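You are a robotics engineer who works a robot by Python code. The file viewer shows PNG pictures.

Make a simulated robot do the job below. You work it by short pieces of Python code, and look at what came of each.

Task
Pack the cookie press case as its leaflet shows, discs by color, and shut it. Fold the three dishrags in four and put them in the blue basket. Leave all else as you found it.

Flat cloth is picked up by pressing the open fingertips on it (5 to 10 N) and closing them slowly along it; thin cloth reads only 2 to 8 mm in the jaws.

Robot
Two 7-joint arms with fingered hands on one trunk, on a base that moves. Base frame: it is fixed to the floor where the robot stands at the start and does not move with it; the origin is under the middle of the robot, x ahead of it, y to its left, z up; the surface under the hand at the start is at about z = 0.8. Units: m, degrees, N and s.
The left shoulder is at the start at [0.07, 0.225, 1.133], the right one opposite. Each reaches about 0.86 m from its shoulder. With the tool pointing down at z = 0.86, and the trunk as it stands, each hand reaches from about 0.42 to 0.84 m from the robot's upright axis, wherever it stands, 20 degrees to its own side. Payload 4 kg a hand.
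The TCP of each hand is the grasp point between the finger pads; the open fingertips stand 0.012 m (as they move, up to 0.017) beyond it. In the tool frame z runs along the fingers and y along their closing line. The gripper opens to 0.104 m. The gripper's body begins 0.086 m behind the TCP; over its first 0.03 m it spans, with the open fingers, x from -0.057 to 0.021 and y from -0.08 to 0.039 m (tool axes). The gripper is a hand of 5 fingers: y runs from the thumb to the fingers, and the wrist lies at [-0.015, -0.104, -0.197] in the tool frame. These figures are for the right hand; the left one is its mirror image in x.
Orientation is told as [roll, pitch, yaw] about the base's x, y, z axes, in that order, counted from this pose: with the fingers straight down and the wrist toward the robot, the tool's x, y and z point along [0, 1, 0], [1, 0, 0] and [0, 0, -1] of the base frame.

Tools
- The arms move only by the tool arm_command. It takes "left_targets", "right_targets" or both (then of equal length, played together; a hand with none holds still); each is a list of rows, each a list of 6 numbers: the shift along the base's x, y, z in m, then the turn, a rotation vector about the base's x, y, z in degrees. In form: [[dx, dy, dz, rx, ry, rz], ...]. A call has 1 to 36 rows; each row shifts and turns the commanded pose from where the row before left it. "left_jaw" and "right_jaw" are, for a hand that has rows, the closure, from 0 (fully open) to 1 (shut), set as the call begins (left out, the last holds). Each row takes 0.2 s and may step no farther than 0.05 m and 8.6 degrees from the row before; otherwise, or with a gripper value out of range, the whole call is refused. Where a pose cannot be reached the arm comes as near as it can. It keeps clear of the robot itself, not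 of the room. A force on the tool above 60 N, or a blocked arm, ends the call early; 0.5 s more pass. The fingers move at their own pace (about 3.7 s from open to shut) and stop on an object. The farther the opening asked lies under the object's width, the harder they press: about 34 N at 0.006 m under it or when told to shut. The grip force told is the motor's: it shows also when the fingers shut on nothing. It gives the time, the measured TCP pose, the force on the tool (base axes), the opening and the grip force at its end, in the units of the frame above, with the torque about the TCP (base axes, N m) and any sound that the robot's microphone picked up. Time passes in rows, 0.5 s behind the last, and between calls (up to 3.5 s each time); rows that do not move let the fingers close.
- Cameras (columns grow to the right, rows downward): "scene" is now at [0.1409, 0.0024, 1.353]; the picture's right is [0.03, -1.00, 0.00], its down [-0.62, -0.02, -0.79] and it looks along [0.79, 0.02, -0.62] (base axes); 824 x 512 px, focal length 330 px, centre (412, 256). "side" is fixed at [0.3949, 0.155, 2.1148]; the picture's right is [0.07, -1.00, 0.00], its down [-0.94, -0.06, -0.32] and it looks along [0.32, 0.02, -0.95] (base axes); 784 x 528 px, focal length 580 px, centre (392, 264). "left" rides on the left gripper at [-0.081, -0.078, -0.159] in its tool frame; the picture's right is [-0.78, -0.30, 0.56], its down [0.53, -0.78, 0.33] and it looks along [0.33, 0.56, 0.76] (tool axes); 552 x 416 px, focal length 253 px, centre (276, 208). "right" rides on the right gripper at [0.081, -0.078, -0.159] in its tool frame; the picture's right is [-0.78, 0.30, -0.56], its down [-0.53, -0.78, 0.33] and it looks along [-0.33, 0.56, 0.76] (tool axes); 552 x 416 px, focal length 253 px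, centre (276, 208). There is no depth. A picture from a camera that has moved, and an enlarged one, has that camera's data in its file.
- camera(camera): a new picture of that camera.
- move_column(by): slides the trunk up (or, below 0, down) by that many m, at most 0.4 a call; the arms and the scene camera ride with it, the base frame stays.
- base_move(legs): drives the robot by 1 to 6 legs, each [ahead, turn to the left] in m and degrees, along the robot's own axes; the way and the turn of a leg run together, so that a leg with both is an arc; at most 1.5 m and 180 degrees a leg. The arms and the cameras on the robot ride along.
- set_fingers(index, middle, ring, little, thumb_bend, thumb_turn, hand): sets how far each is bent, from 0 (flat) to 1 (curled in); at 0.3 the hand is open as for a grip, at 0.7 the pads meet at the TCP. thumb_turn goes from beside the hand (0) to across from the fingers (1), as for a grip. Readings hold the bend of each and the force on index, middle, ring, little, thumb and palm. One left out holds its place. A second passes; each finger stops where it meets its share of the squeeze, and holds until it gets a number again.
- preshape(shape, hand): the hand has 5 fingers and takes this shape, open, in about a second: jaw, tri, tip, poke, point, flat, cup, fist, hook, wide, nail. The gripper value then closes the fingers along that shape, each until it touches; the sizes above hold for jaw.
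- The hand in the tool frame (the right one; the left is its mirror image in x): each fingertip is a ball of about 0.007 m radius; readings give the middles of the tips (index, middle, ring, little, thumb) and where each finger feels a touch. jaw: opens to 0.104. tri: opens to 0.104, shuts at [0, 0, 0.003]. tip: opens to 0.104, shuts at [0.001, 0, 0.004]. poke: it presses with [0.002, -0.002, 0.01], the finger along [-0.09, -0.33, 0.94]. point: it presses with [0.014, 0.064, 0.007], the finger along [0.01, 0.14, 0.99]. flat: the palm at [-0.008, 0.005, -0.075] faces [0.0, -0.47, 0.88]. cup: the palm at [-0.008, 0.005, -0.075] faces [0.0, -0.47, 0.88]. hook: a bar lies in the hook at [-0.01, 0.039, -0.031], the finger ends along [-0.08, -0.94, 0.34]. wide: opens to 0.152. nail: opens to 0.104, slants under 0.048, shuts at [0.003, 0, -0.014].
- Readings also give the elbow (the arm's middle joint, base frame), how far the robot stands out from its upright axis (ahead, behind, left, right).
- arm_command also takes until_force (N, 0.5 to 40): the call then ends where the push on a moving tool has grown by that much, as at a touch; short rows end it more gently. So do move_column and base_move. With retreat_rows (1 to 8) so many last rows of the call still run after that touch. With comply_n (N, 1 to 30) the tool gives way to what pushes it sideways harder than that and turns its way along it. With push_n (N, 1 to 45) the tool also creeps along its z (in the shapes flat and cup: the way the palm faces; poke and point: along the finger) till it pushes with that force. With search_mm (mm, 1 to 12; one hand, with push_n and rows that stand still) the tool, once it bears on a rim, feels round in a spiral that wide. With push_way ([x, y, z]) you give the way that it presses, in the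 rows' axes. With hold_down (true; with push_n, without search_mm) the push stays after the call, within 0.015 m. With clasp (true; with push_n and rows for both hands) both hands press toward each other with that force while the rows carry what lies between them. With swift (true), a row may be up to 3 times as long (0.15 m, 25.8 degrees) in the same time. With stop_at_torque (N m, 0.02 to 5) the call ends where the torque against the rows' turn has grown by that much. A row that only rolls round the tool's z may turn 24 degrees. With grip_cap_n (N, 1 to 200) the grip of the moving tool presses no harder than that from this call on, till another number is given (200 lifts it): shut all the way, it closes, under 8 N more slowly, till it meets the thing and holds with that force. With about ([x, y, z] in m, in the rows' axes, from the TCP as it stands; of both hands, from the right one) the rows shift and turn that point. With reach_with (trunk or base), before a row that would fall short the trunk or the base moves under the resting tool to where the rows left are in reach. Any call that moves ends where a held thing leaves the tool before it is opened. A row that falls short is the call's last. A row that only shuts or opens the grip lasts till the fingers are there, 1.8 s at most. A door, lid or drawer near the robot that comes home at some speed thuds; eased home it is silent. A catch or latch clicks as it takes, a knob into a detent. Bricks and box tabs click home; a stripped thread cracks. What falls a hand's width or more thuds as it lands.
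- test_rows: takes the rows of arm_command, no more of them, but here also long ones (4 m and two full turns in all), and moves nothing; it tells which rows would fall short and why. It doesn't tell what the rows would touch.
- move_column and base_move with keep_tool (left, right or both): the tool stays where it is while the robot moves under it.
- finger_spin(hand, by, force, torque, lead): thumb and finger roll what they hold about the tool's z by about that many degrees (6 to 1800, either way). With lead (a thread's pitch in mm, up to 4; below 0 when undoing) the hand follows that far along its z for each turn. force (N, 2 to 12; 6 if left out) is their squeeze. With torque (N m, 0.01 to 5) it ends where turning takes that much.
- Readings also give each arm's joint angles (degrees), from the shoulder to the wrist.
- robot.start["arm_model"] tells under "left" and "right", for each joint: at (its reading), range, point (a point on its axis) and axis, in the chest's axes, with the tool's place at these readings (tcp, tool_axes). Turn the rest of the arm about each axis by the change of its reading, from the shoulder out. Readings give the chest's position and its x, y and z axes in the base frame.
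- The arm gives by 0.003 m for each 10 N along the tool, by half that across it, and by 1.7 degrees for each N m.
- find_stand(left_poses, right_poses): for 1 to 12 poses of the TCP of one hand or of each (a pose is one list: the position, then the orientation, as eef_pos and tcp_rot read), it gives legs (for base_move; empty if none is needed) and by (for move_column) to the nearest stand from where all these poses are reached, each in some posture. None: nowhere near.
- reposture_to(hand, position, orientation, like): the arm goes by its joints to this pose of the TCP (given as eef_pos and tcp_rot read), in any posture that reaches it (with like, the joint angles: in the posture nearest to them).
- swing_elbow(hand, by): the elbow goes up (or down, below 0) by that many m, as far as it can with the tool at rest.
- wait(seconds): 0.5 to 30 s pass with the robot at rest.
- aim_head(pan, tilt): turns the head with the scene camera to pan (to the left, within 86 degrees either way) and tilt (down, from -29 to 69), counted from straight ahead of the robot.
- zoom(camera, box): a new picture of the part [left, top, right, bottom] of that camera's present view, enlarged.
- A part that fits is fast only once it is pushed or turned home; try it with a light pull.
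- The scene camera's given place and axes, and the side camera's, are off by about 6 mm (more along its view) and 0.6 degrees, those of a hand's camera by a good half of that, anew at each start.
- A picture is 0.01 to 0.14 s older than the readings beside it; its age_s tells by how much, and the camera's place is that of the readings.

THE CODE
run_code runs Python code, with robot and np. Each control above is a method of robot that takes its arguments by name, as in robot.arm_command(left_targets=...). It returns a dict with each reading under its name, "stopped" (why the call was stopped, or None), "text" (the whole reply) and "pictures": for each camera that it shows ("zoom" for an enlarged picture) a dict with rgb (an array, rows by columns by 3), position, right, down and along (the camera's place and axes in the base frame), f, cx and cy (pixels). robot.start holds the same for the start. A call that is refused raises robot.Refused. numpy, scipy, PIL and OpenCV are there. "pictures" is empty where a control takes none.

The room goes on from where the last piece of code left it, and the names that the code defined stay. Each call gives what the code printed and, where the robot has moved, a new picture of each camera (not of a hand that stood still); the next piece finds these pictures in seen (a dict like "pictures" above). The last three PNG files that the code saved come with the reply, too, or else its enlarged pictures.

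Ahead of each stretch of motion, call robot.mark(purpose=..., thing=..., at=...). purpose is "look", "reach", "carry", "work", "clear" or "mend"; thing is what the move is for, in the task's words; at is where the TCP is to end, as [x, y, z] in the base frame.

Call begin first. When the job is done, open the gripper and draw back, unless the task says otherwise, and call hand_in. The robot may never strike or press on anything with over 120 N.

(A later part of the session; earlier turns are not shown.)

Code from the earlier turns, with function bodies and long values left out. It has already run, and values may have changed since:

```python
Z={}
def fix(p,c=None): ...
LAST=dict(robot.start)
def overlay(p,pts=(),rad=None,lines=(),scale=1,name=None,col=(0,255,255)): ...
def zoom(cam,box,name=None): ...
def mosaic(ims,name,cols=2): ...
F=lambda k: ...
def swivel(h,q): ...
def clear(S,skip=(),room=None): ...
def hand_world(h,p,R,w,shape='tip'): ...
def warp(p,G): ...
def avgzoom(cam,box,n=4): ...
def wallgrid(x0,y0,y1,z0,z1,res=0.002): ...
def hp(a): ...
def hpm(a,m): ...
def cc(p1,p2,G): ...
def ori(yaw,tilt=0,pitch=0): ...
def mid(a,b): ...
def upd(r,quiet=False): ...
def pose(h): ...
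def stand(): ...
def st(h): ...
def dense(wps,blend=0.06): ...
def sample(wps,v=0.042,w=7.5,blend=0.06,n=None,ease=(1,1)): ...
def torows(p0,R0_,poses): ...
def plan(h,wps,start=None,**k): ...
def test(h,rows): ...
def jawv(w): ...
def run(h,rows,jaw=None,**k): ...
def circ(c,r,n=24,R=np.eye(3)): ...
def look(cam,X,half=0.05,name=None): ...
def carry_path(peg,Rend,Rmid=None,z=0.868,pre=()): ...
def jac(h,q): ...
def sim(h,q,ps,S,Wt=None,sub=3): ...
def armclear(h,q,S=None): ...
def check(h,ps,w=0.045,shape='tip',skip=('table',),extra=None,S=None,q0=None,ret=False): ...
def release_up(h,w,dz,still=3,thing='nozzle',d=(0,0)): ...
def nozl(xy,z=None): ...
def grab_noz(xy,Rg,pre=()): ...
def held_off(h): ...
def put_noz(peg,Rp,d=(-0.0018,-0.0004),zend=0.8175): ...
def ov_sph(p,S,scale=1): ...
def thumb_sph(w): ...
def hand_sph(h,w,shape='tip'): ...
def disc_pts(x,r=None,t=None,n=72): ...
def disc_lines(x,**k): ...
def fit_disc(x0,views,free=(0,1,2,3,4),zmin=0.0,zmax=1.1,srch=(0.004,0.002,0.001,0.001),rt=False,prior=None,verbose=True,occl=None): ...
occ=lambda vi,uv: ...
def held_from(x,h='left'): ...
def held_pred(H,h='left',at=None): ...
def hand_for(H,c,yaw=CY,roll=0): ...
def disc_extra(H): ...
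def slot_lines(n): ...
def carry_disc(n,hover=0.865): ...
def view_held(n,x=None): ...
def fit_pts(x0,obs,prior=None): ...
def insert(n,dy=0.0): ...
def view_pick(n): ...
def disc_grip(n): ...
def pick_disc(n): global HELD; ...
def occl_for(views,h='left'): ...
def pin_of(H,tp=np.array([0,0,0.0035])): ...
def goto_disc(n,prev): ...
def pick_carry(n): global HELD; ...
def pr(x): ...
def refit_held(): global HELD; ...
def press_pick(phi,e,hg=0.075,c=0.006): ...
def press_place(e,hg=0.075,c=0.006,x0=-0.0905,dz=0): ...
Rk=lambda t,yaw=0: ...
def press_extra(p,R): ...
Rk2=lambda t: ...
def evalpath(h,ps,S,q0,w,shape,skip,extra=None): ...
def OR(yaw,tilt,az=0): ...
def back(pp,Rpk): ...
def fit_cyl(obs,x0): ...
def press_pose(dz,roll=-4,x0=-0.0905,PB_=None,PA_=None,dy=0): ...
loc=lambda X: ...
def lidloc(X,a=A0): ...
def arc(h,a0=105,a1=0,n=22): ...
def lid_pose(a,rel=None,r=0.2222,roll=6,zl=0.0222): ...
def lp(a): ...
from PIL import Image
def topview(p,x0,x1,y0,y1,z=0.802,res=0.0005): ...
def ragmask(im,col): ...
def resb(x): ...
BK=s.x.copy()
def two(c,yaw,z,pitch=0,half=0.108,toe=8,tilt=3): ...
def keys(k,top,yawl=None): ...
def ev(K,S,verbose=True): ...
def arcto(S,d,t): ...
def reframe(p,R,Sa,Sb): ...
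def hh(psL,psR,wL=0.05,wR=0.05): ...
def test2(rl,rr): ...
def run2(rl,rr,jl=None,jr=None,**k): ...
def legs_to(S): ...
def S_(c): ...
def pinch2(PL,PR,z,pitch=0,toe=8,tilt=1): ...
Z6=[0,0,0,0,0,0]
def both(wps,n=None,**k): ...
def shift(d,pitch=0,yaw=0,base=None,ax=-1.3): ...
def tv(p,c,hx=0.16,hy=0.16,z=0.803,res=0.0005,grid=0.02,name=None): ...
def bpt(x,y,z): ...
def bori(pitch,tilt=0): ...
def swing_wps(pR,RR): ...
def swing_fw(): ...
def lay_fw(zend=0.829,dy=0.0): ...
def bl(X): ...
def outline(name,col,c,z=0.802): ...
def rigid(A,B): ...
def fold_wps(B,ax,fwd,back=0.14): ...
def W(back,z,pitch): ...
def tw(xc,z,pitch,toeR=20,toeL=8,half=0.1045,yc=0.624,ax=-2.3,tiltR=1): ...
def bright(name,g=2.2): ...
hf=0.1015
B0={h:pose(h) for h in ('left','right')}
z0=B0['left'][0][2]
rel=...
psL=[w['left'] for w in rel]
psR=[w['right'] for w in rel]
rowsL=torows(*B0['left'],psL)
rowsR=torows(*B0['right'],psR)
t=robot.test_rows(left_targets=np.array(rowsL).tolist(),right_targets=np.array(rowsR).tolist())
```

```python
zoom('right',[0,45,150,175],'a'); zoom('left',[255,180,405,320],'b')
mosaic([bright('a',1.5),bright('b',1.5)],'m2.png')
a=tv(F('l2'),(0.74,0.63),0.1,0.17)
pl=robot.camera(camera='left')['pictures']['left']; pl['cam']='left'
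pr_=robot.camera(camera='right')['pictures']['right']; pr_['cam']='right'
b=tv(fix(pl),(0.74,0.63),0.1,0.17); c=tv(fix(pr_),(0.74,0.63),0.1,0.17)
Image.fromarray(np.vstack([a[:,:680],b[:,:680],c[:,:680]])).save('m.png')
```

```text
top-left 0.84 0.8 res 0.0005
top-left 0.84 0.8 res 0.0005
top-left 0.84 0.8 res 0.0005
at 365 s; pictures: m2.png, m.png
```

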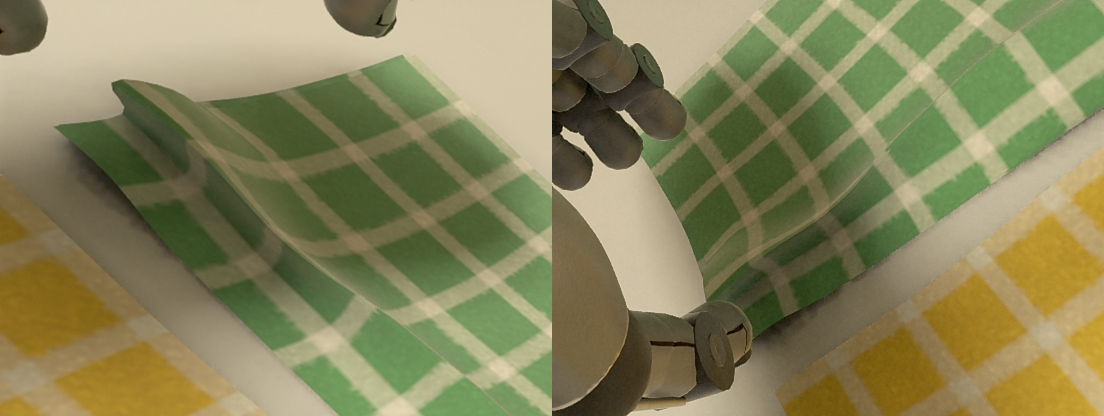

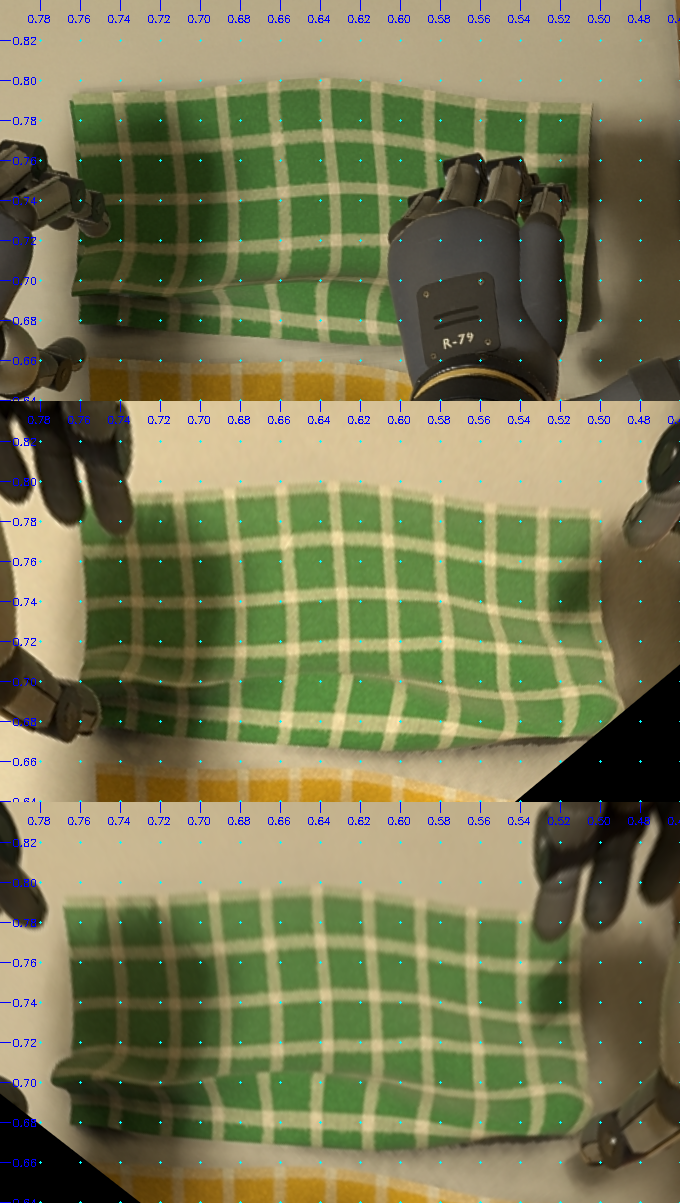

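```python
tgt=(np.array([0.731,0.631,0.821]),ori(89,-0.5,1.2))
psR,rowsR=plan('right',[(np.array([0.705,0.575,0.895]),ori(48)),(np.array([0.729,0.626,0.868]),ori(83)),tgt],blend=0.04,w=7.8)
n=len(psR)
parkL=(np.array([0.545,0.775,0.95]),ori(12,0,0))
psL,_=plan('left',[(np.array([0.64,0.76,0.92]),ori(-3,0,4)),parkL],blend=0.04,n=8); psL=psL+[psL[-1]]*(n-8); rowsL=torows(*pose('left'),psL)
print(n); check('left',psL,w=0.05,shape='jaw',skip=()); check('right',psR,w=0.06,shape='jaw'); print(hh(psL,psR))
t=robot.test_rows(left_targets=np.array(rowsL).tolist(),right_targets=np.array(rowsR).tolist()); print(t['text'][:200])
if 'every row' in t['text']:
    robot.mark(purpose="reach",thing="green dishrag",at=[0.731,0.631,0.814])
    r=run2(rowsL,rowsR)
    p,R=pose('right'); print([(p+R@np.array(x)).round(4).tolist() for x in LAST['right_fingertips']])
    zoom('scene',[320,225,490,365],'b'); zoom('left',[300,40,552,260],'zl')
```

```text
13
left 13 rows; hand (0.0604, 'table', 28, 0) arm (0.1835, 'table', 11, 0) self (0.2467, 7) lim (17, 'j4', 12) err 0.0000 end sw 108 [18.0, 106.0, -28.0, 127.0, 74.0, -41.0, 37.0]
right 13 rows; hand (0.0758, 'rack', 21, 0) arm (0.0936, 'lid', 7, 0) self (0.1717, 0) lim (10, 'j6', 0) err 0.0000 end sw 63 [66.0, -6.0, -74.0, 56.0, 70.0, -54.0, -16.0]
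(0.0351, 0, 49, 49)
every row is in reach
left fingertips at the last pose, as now bent (base frame): [[0.577, 0.775, 0.946], [0.573, 0.792, 0.946], [0.571, 0.808, 0.949], [0.569, 0.824, 0.962], [0.514, 0.768, 0.947]]
ri
left p [0.5449, 0.7747, 0.9496] rot [-0.2, -0.5, 12.1] F [-0.9, 0.0, -1.1] w 0.0477 g 0.0 ff [0.0, 0.0, 0.1, 0.0, 0.0, 0.0] 
   q [17.3, 107.9, -28.5, 127.9, 74.2, -38.9, 38.5] sw 110 t 368.2 stand [0.2502, 0.276, 17.6, 1.1482]
right p [0.7311, 0.631, 0.8199] rot [0.6, -1.1, 88.9] F [-0.1, 1.3, -0.5] w 0.0563 g 0.0 ff [0.1, 0.0, 0.1, 0.0, 0.0, 0.1] 
   q [71.0, -5.7, -83.7, 55.4, 79.2, -48.8, -14.4] sw 74 t 368.2 stand [0.2502, 0.276, 17.6, 1.1482]
[[0.7256, 0.6664, 0.8169], [0.7429, 0.6666, 0.8171], [0.7601, 0.6659, 0.8202], [0.775, 0.6685, 0.8318], [0.7302, 0.5955, 0.8157]]
at 368 s; pictures: scene, right, left, side, 718_zoom.png, 719_zoom.png
```

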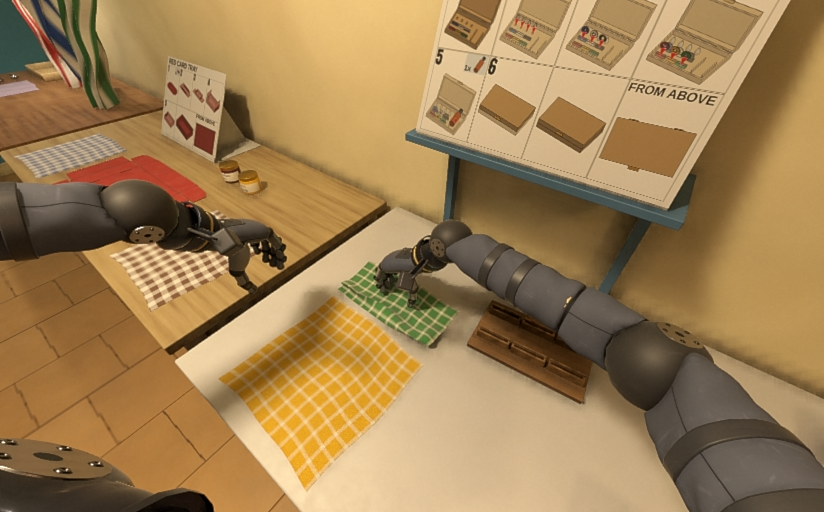

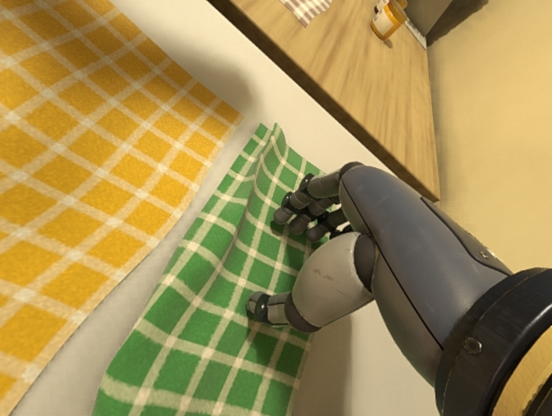

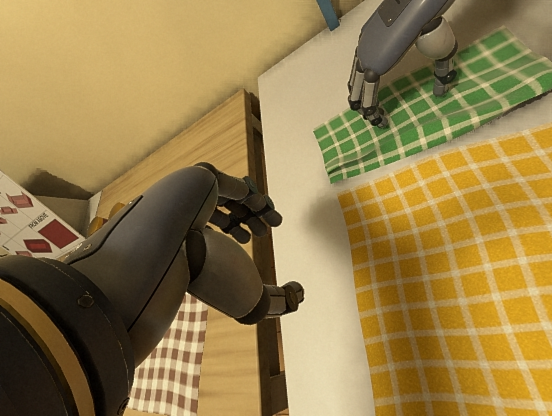

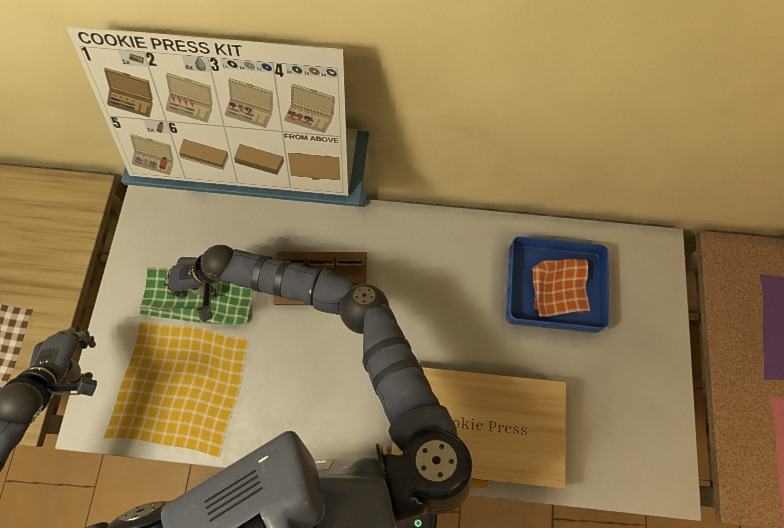

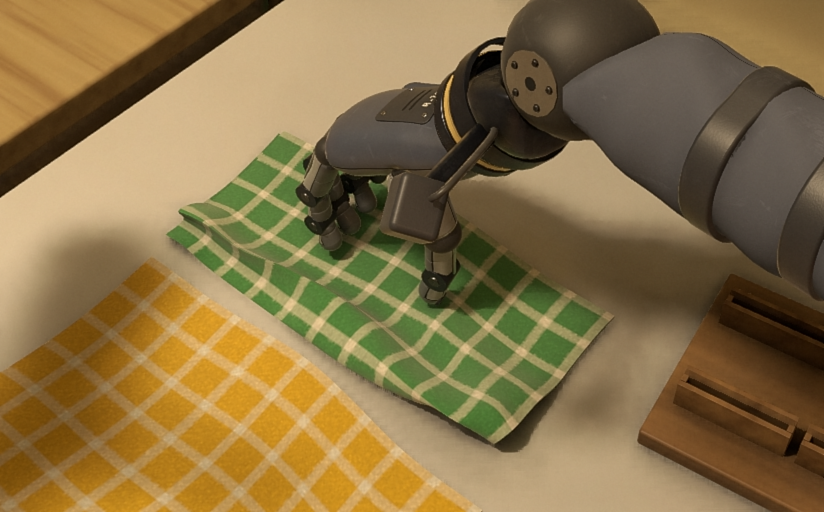

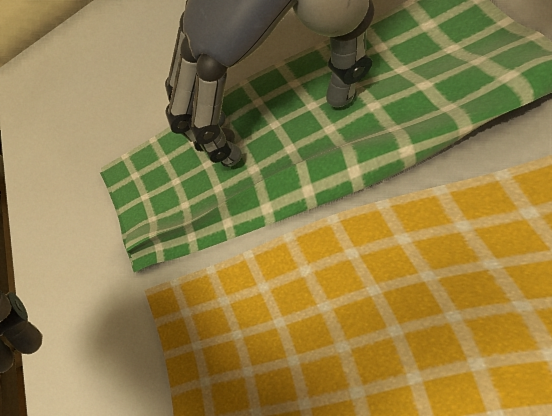

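```python
robot.mark(purpose="work",thing="green dishrag",at=[0.731,0.631,0.814])
p,R=pose('right'); rw=torows(p,R,[(p+[0,0,-0.004],ori(89,-0.5,0.2))])
r=run('right',np.array(rw).tolist()+[Z6]*5,push_n=9); print(r.get('right_mean force'))
p,R=pose('right'); print([(p+R@np.array(x)).round(4).tolist() for x in LAST['right_fingertips']])
if r['right_force'][2]>7:
    r=run('right',[Z6]*3,jaw=1.0,push_n=9,grip_cap_n=20); print(LAST['right_fingertips'])
zoom('right',[150,150,370,350],'zr'); zoom('scene',[320,225,490,365],'zs')
```

```text
right p [0.7309, 0.632, 0.8129] rot [0.2, -0.3, 88.9] F [0.3, -1.3, 9.1] w 0.0566 g 0.0 ff [0.0, 0.0, 0.0, 0.0, 0.0, 0.1] 
   q [70.6, -6.8, -83.8, 53.5, 78.9, -48.8, -15.2] sw 74 t 369.8 stand [0.2491, 0.2754, 17.6, 1.1482]
[0.19, -0.21, 8.35]
[[0.7255, 0.6673, 0.8094], [0.7427, 0.6676, 0.8096], [0.7599, 0.6669, 0.8129], [0.7748, 0.6697, 0.8246], [0.7303, 0.5943, 0.8093]]
right p [0.7303, 0.6323, 0.8126] rot [0.2, -0.4, 89.0] F [-0.8, 0.3, 8.5] w 0.0 g 20.3 ff [0.1, 0.0, 0.0, 0.0, 0.0, 0.1] 
   q [70.5, -6.7, -83.8, 53.6, 78.9, -48.8, -15.3] sw 74 t 373.3 stand [0.2491, 0.2757, 17.6, 1.1482]
[[0.0071, 0.0003, 0.004], [-0.0131, -0.0015, 0.0027], [-0.0284, 0.0005, 0.0001], [-0.0423, 0.0018, -0.0118], [-0.0002, -0.0116, 0.0016]]
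at 373 s; pictures: scene, right, side, 723_zoom.png, 724_zoom.png
```

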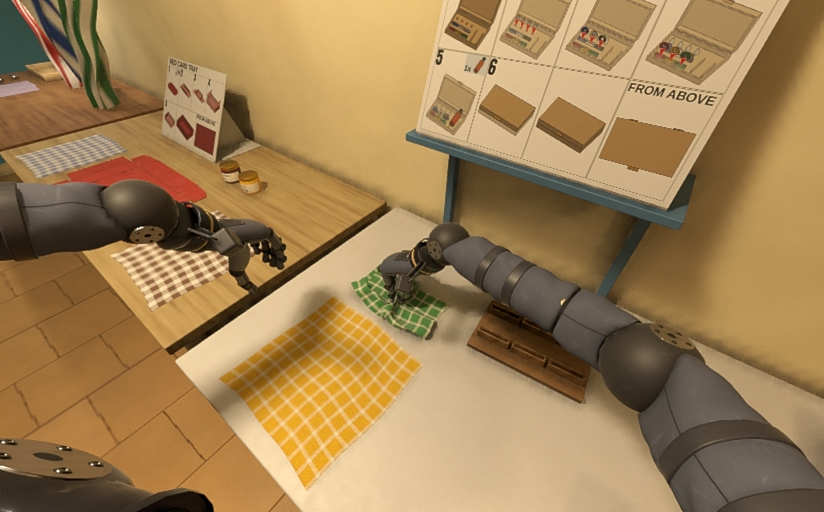

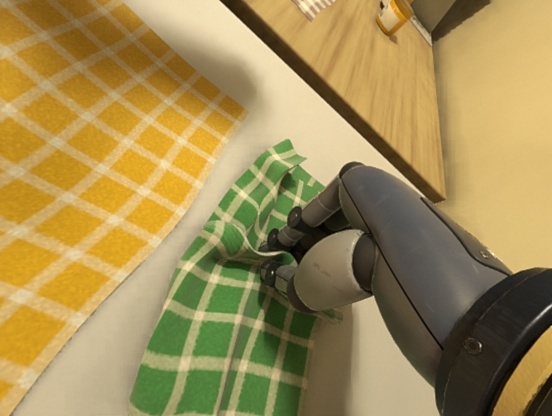

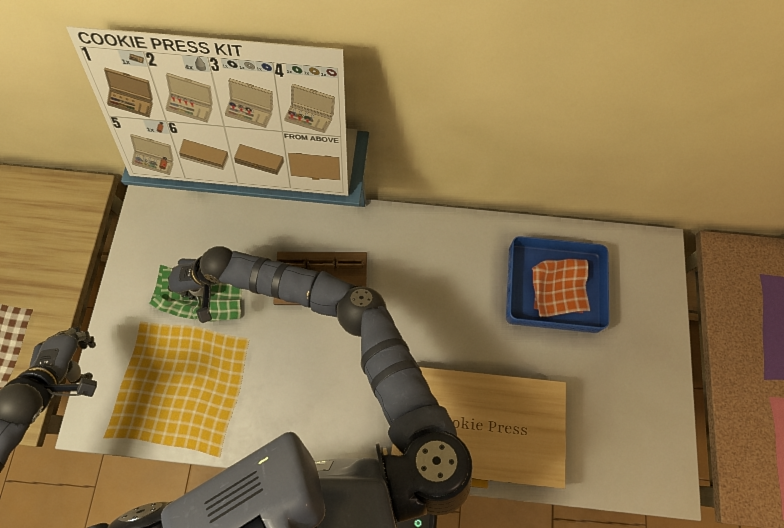

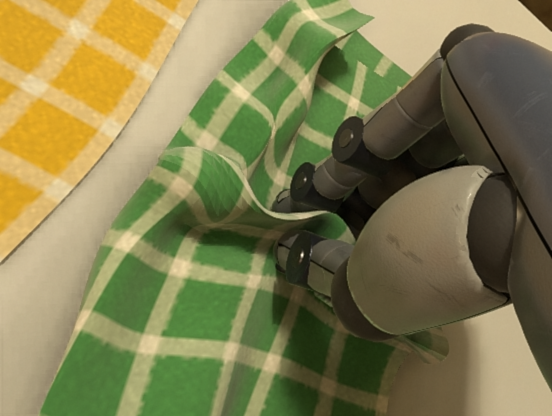

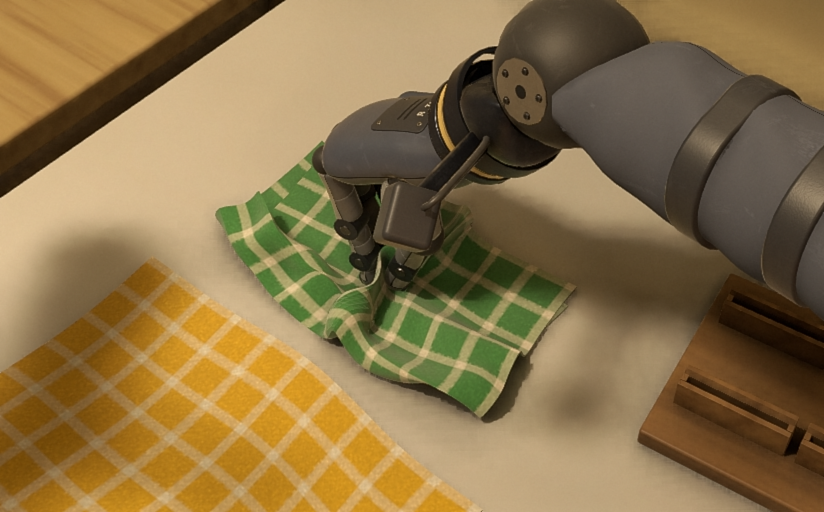

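```python
robot.mark(purpose="work",thing="green dishrag",at=[0.72,0.62,0.965])
r=run('right',[[0,0,d,0,0,0] for d in (0.006,0.012,0.016,0.016,0.012)])
zoom('right',[130,150,400,400],'zr'); zoom('scene',[320,215,490,355],'zs')
```

```text
right p [0.7307, 0.6308, 0.8702] rot [0.3, -0.3, 88.9] F [-0.3, 0.1, -1.5] w 0.0 g 20.3 ff [0.0, 0.0, 0.1, 0.0, 0.1, 0.0] 
   q [77.7, -4.7, -85.4, 59.0, 83.2, -51.6, -10.5] sw 79 t 374.8 stand [0.2501, 0.2764, 17.6, 1.1481]
at 375 s; pictures: scene, right, side, 727_zoom.png, 728_zoom.png
```

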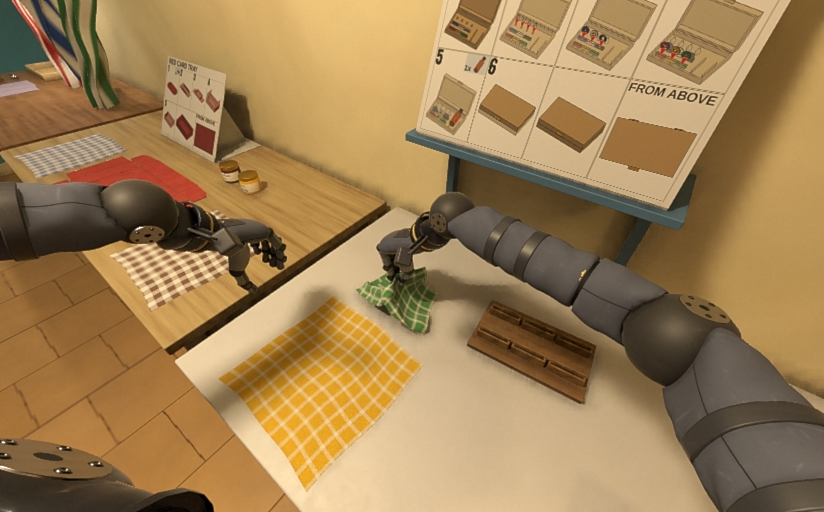

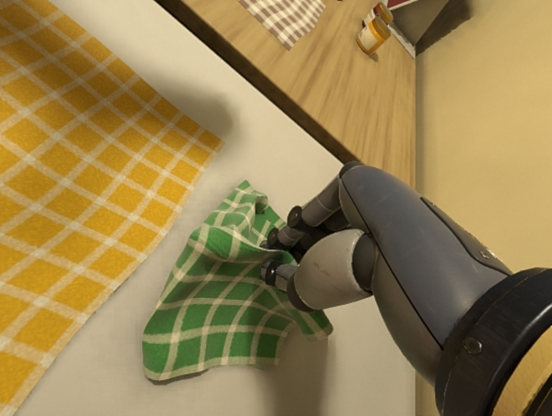

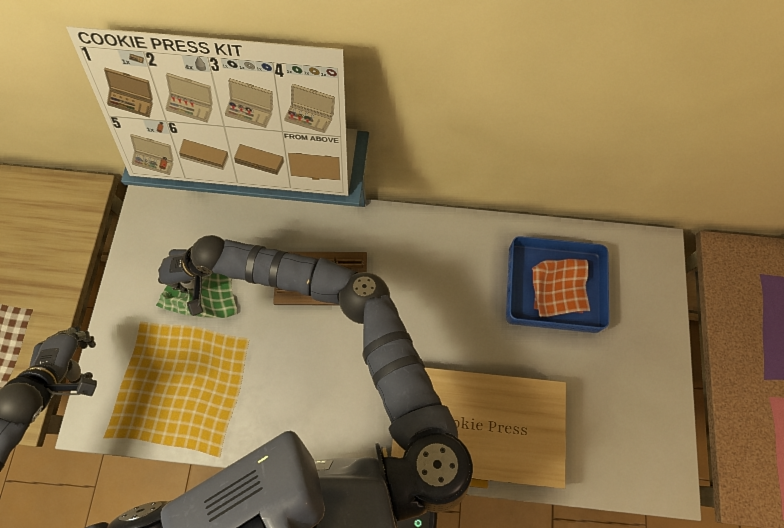

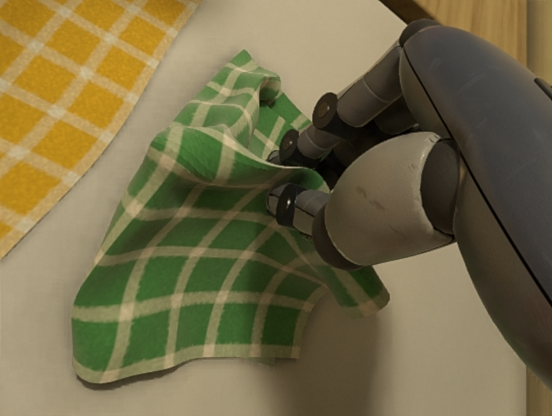

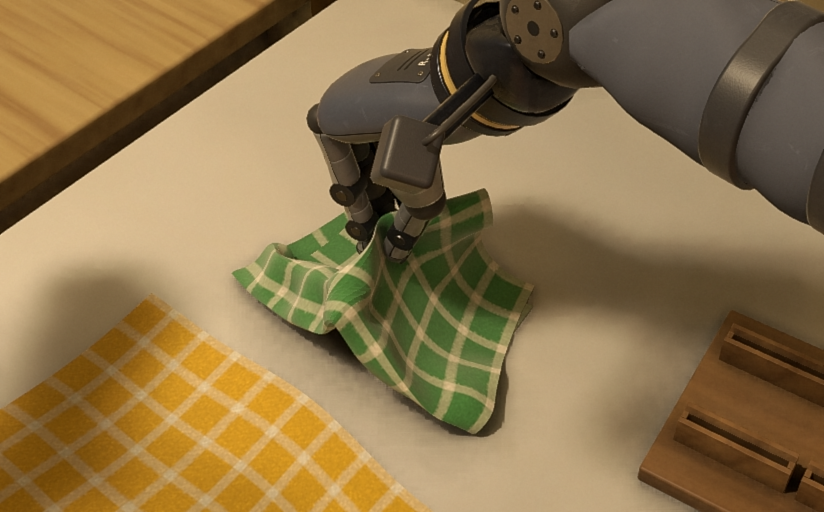

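```python
r=run('right',[[0,0,0.012,0,0,0],[0,0,0.02,0,0,0],[-0.001,-0.002,0.022,0,0,0],[-0.003,-0.006,0.02,0,0,0],[-0.003,-0.008,0.014,0,0,0],[-0.002,-0.005,0.007,0,0,0]])
zoom('right',[130,150,400,400],'zr'); zoom('scene',[320,190,490,350],'zs'); zoom('left',[300,0,552,200],'zl')
```

```text
right p [0.7214, 0.6101, 0.9646] rot [0.3, -0.3, 88.9] F [-0.1, 0.8, -0.4] w 0.0 g 19.8 ff [0.0, 0.0, 0.0, 0.0, 0.1, 0.1] 
   q [88.6, 0.5, -85.1, 69.3, 89.3, -56.8, -3.4] sw 85 t 376.6 stand [0.2501, 0.2761, 17.6, 1.1464]
at 378 s; pictures: scene, right, side, 731_zoom.png, 732_zoom.png, 733_zoom.png
```

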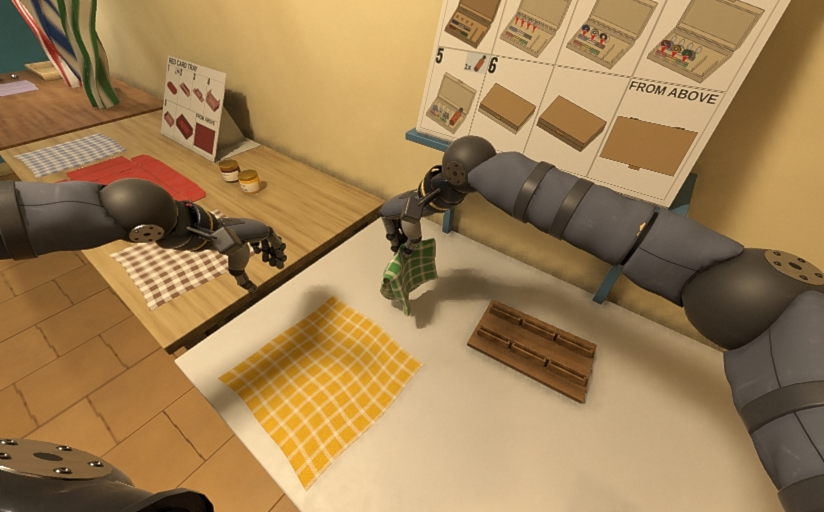

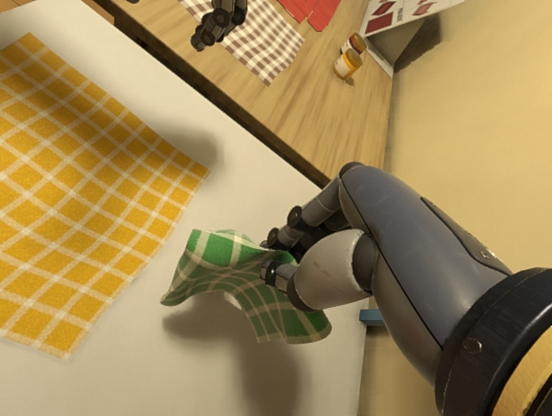

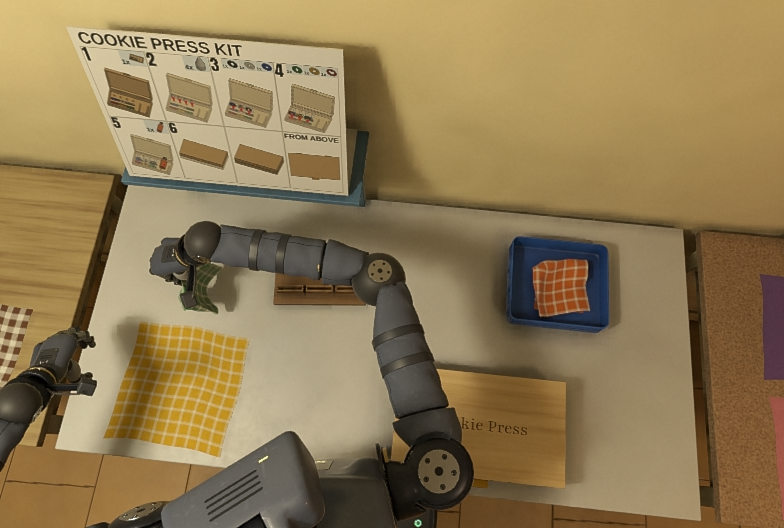

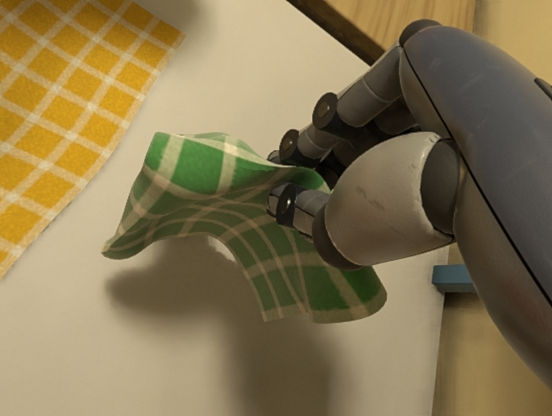

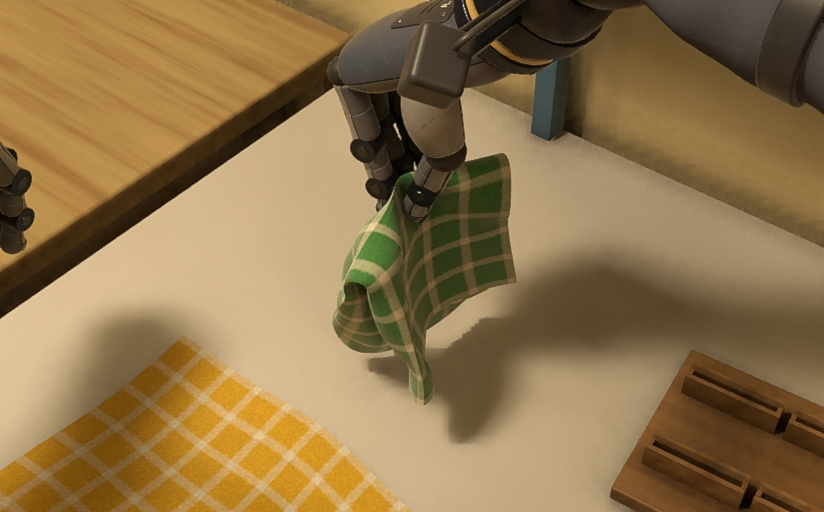

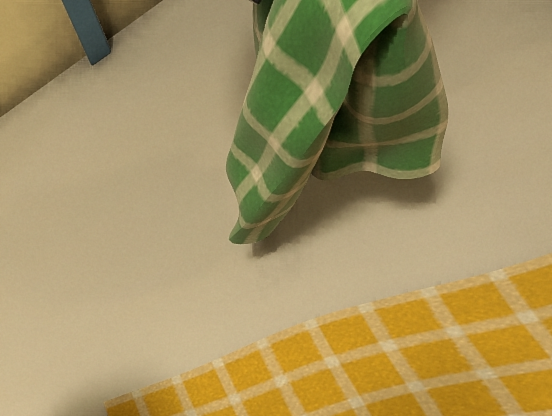

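```python
zoom('side',[490,225,630,345],'bk2')
p_=F('bk2')
im=overlay(p_,lines=[[bpt(sx*BK[3],sy*BK[4],BK[5]) for sx,sy in ((1,1),(1,-1),(-1,-1),(-1,1),(1,1))]],name='m.png')
def swing_fw(dy):
    return [(np.array([0.72,0.25,1.005]),ori(64)),(np.array([0.715,-0.04,1.005]),ori(26,0,-6)),(bpt(-0.135,dy+0.02,0.995),bori(-12)),(bpt(-0.138,dy,0.965),bori(-14))]
ps,rows=plan('right',swing_fw(0.015),blend=0.07,v=0.045)
check('right',ps,w=0,shape='jaw',skip=()); t=robot.test_rows(right_targets=np.array(rows).tolist()); print(len(rows),t['text'][:100])
if 'every row' in t['text']:
    robot.mark(purpose="carry",thing="green dishrag",at=[float(x) for x in bpt(0.042,0.015,0.848)])
    upd(robot.aim_head(pan=-42,tilt=38))
    r=run('right',rows)
```

```text
right 22 rows; hand (0.0853, 'shelf', 42, 6) arm (0.0947, 'leaf', 17, 0) self (0.1654, 10) lim (11, 'j4', 12) err 0.0000 end sw 84 [93.0, 124.0, -85.0, 119.0, 86.0, -76.0, 16.0]
22 every row is in reach
right fingertips at the last pose, as now bent (base frame): [[0.672, -0.171, 
right p [0.6725, -0.1796, 0.9646] rot [-0.1, 14.2, -2.5] F [0.2, 2.0, 1.1] w 0.0 g 20.2 ff [0.0, 0.0, 0.0, 0.0, 0.1, 0.0] 
   q [92.6, 122.9, -84.8, 118.4, 86.0, -75.2, 15.9] sw 85 t 384.0 stand [0.2504, 0.276, 17.6, 1.1476]
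at 384 s; pictures: scene, right, side, m.png
```

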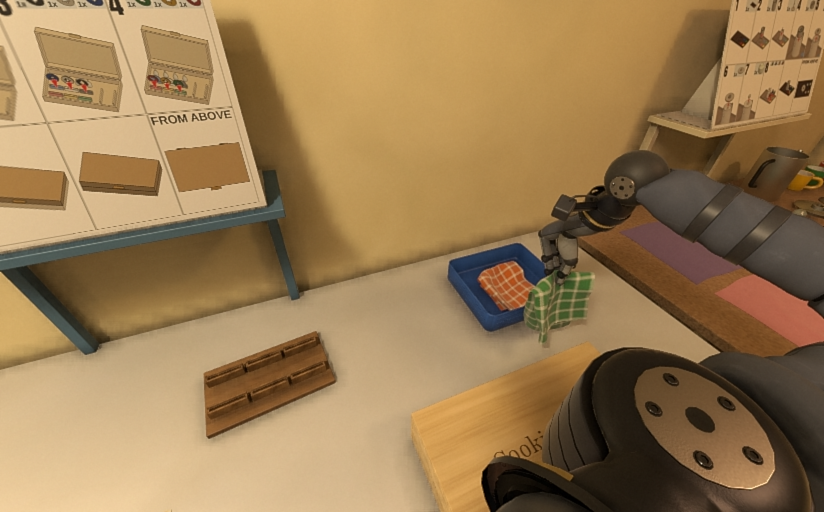

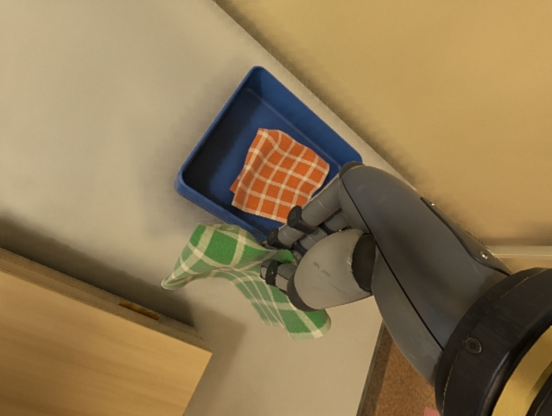

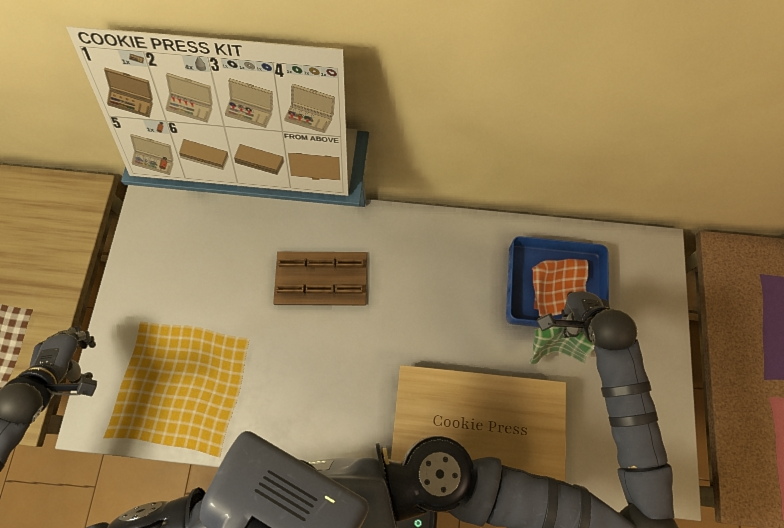

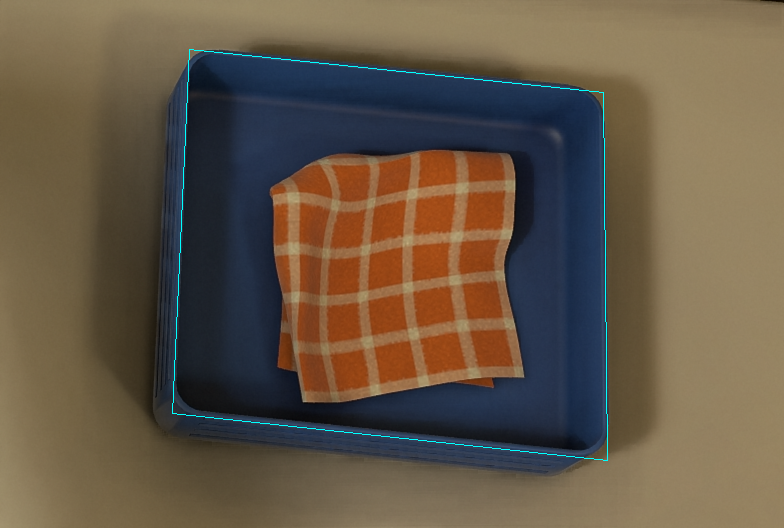

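```python
dy=0.015
lay=[(bpt(-0.127,dy,0.938),bori(-15)),(bpt(-0.06,dy,0.908),bori(-16)),(bpt(0.005,dy,0.88),bori(-16)),(bpt(0.038,dy,0.847),bori(-14))]
ps2,rows2=plan('right',lay,v=0.017,blend=0.025)
check('right',ps2,w=0,shape='jaw',skip=()); t=robot.test_rows(right_targets=np.array(rows2).tolist()); print(len(rows2),t['text'][:100])
print([round(clear(hand_world('right',bpt(0.038,dy,z),bori(-14),w,'jaw'),skip=('table',))[0],4) for w,z in ((0,0.847),(0.012,0.849),(0.022,0.852),(0.035,0.865))])
if 'every row' in t['text']:
    r=run('right',rows2)
    zoom('side',[490,215,640,350],'b2'); look('scene',bpt(0,0,0.83),0.13,'b2s')
```

```text
right 15 rows; hand (0.0126, 'bkB', 10, 14) arm (0.1752, 'wall', 17, 14) self (0.3208, 0) lim (24, 'j2', 0) err 0.0000 end sw 102 [88.0, 92.0, -103.0, 84.0, 86.0, -53.0, 15.0]
15 every row is in reach
right fingertips at the last pose, as now bent (base frame): [[0.848, -0.178, 
[0.0126, 0.0117, 0.0125, 0.0188]
right p [0.8466, -0.1863, 0.8472] rot [0.2, 13.8, -2.2] F [-0.8, 0.9, 0.5] w 0.0 g 19.8 ff [0.0, 0.0, 0.0, 0.1, 0.0, 0.0] 
   q [85.6, 91.4, -101.0, 83.8, 86.2, -52.1, 14.4] sw 102 t 389.0 stand [0.25, 0.2759, 17.6, 1.1493]
at 389 s; pictures: scene, right, side, 742_zoom.png, 744_zoom.png
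```

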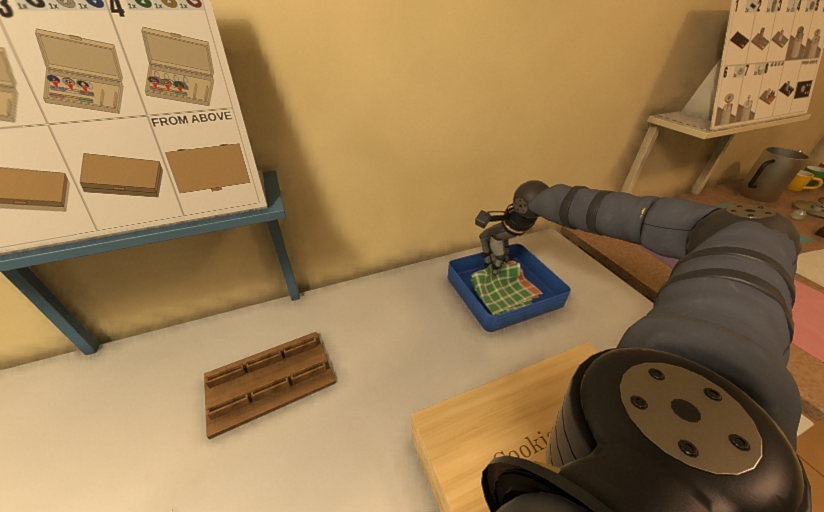

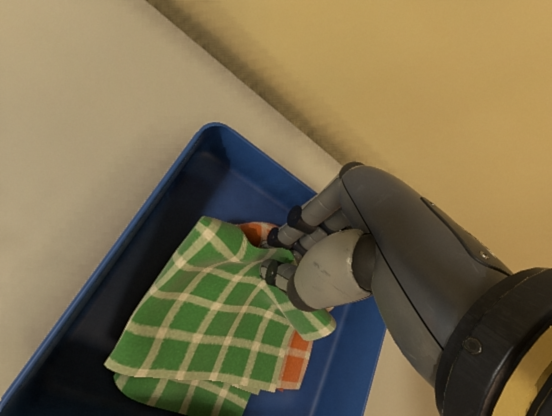

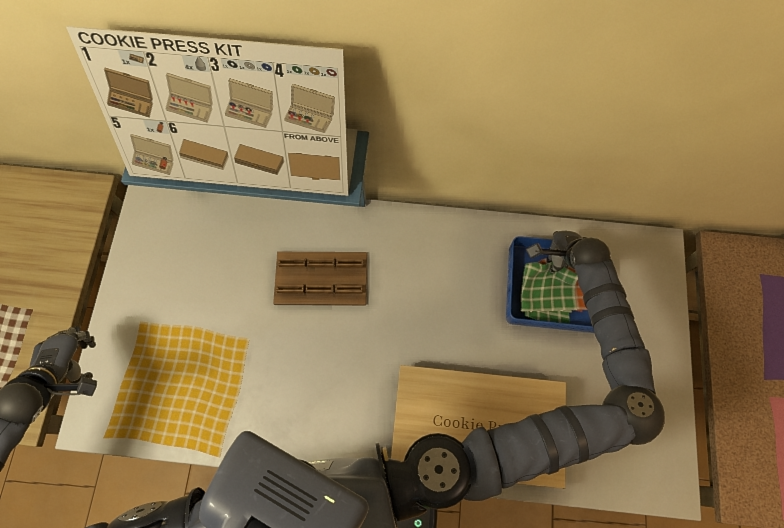

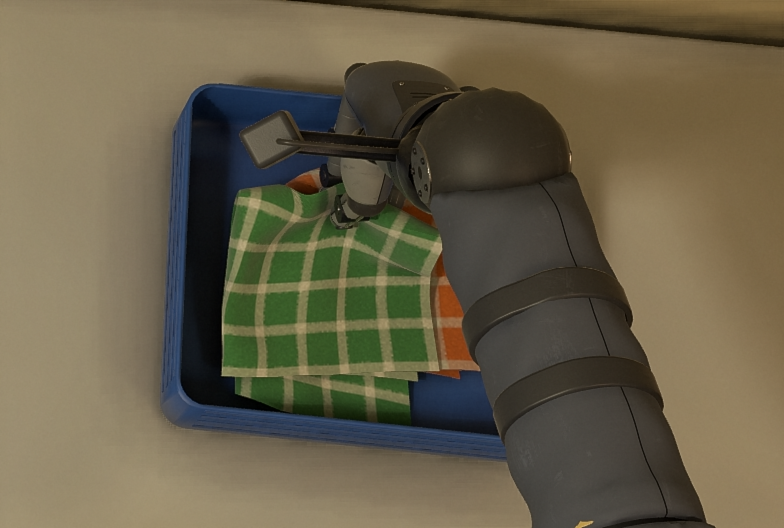

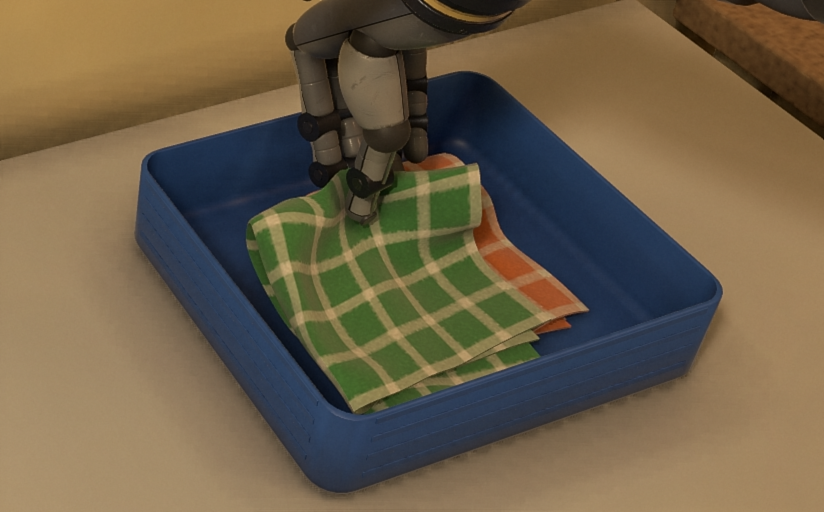

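```python
zoom('side',[520,270,595,335],'t1'); look('scene',bpt(-0.07,0,0.82),0.07,'t2'); zoom('right',[80,310,330,416],'t3')
```

```text
at 389 s; pictures: 746_zoom.png, 748_zoom.png, 749_zoom.png
```

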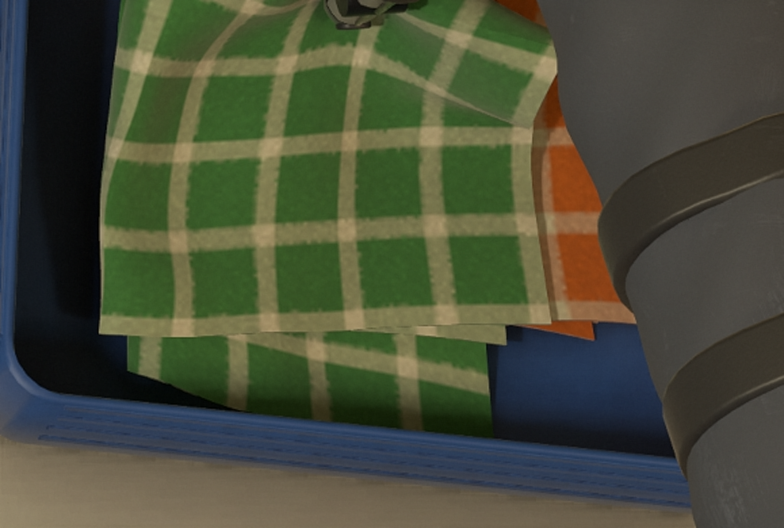

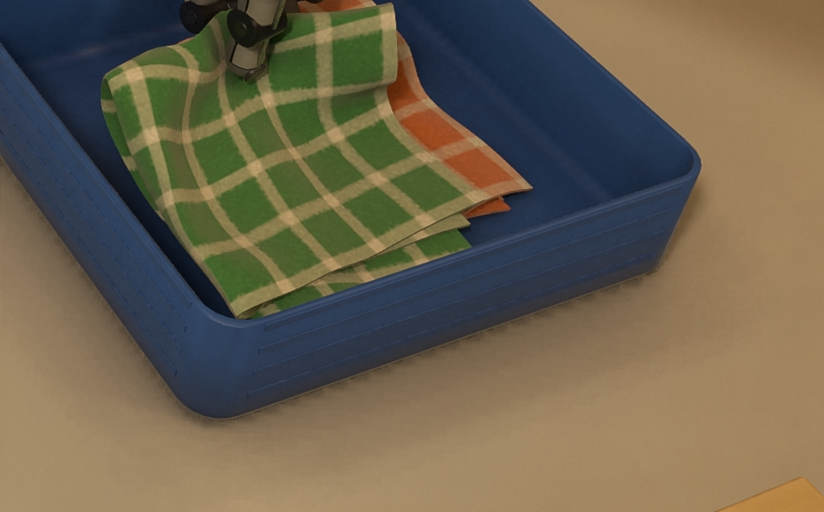

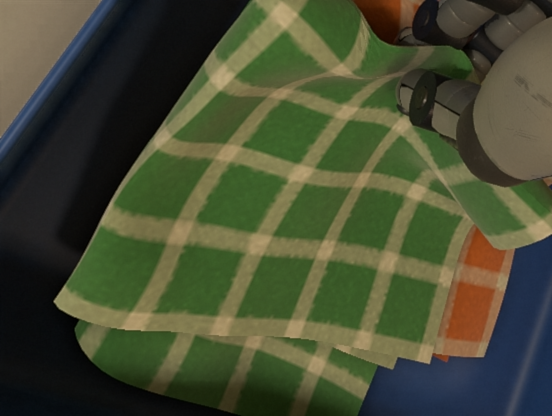

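```python
robot.mark(purpose="mend",thing="green dishrag",at=[float(x) for x in bpt(0.022,dy,0.845)])
ps,rows=plan('right',[(bpt(0.005,dy,0.882),bori(-15)),(bpt(-0.038,dy,0.913),bori(-16))],v=0.016,blend=0.02)
r=run('right',rows)
zoom('side',[505,250,620,340],'t1'); look('scene',bpt(-0.04,0,0.85),0.1,'t2')
```

```text
right p [0.7718, -0.1832, 0.9127] rot [-0.3, 15.9, -2.8] F [0.0, 1.2, -0.9] w 0.0 g 20.0 ff [0.1, 0.0, 0.0, 0.0, 0.0, 0.1] 
   q [91.9, 104.8, -94.3, 100.7, 82.6, -67.5, 17.4] sw 91 t 391.3 stand [0.2501, 0.276, 17.6, 1.1479]
at 391 s; pictures: scene, right, side, 751_zoom.png, 753_zoom.png
```

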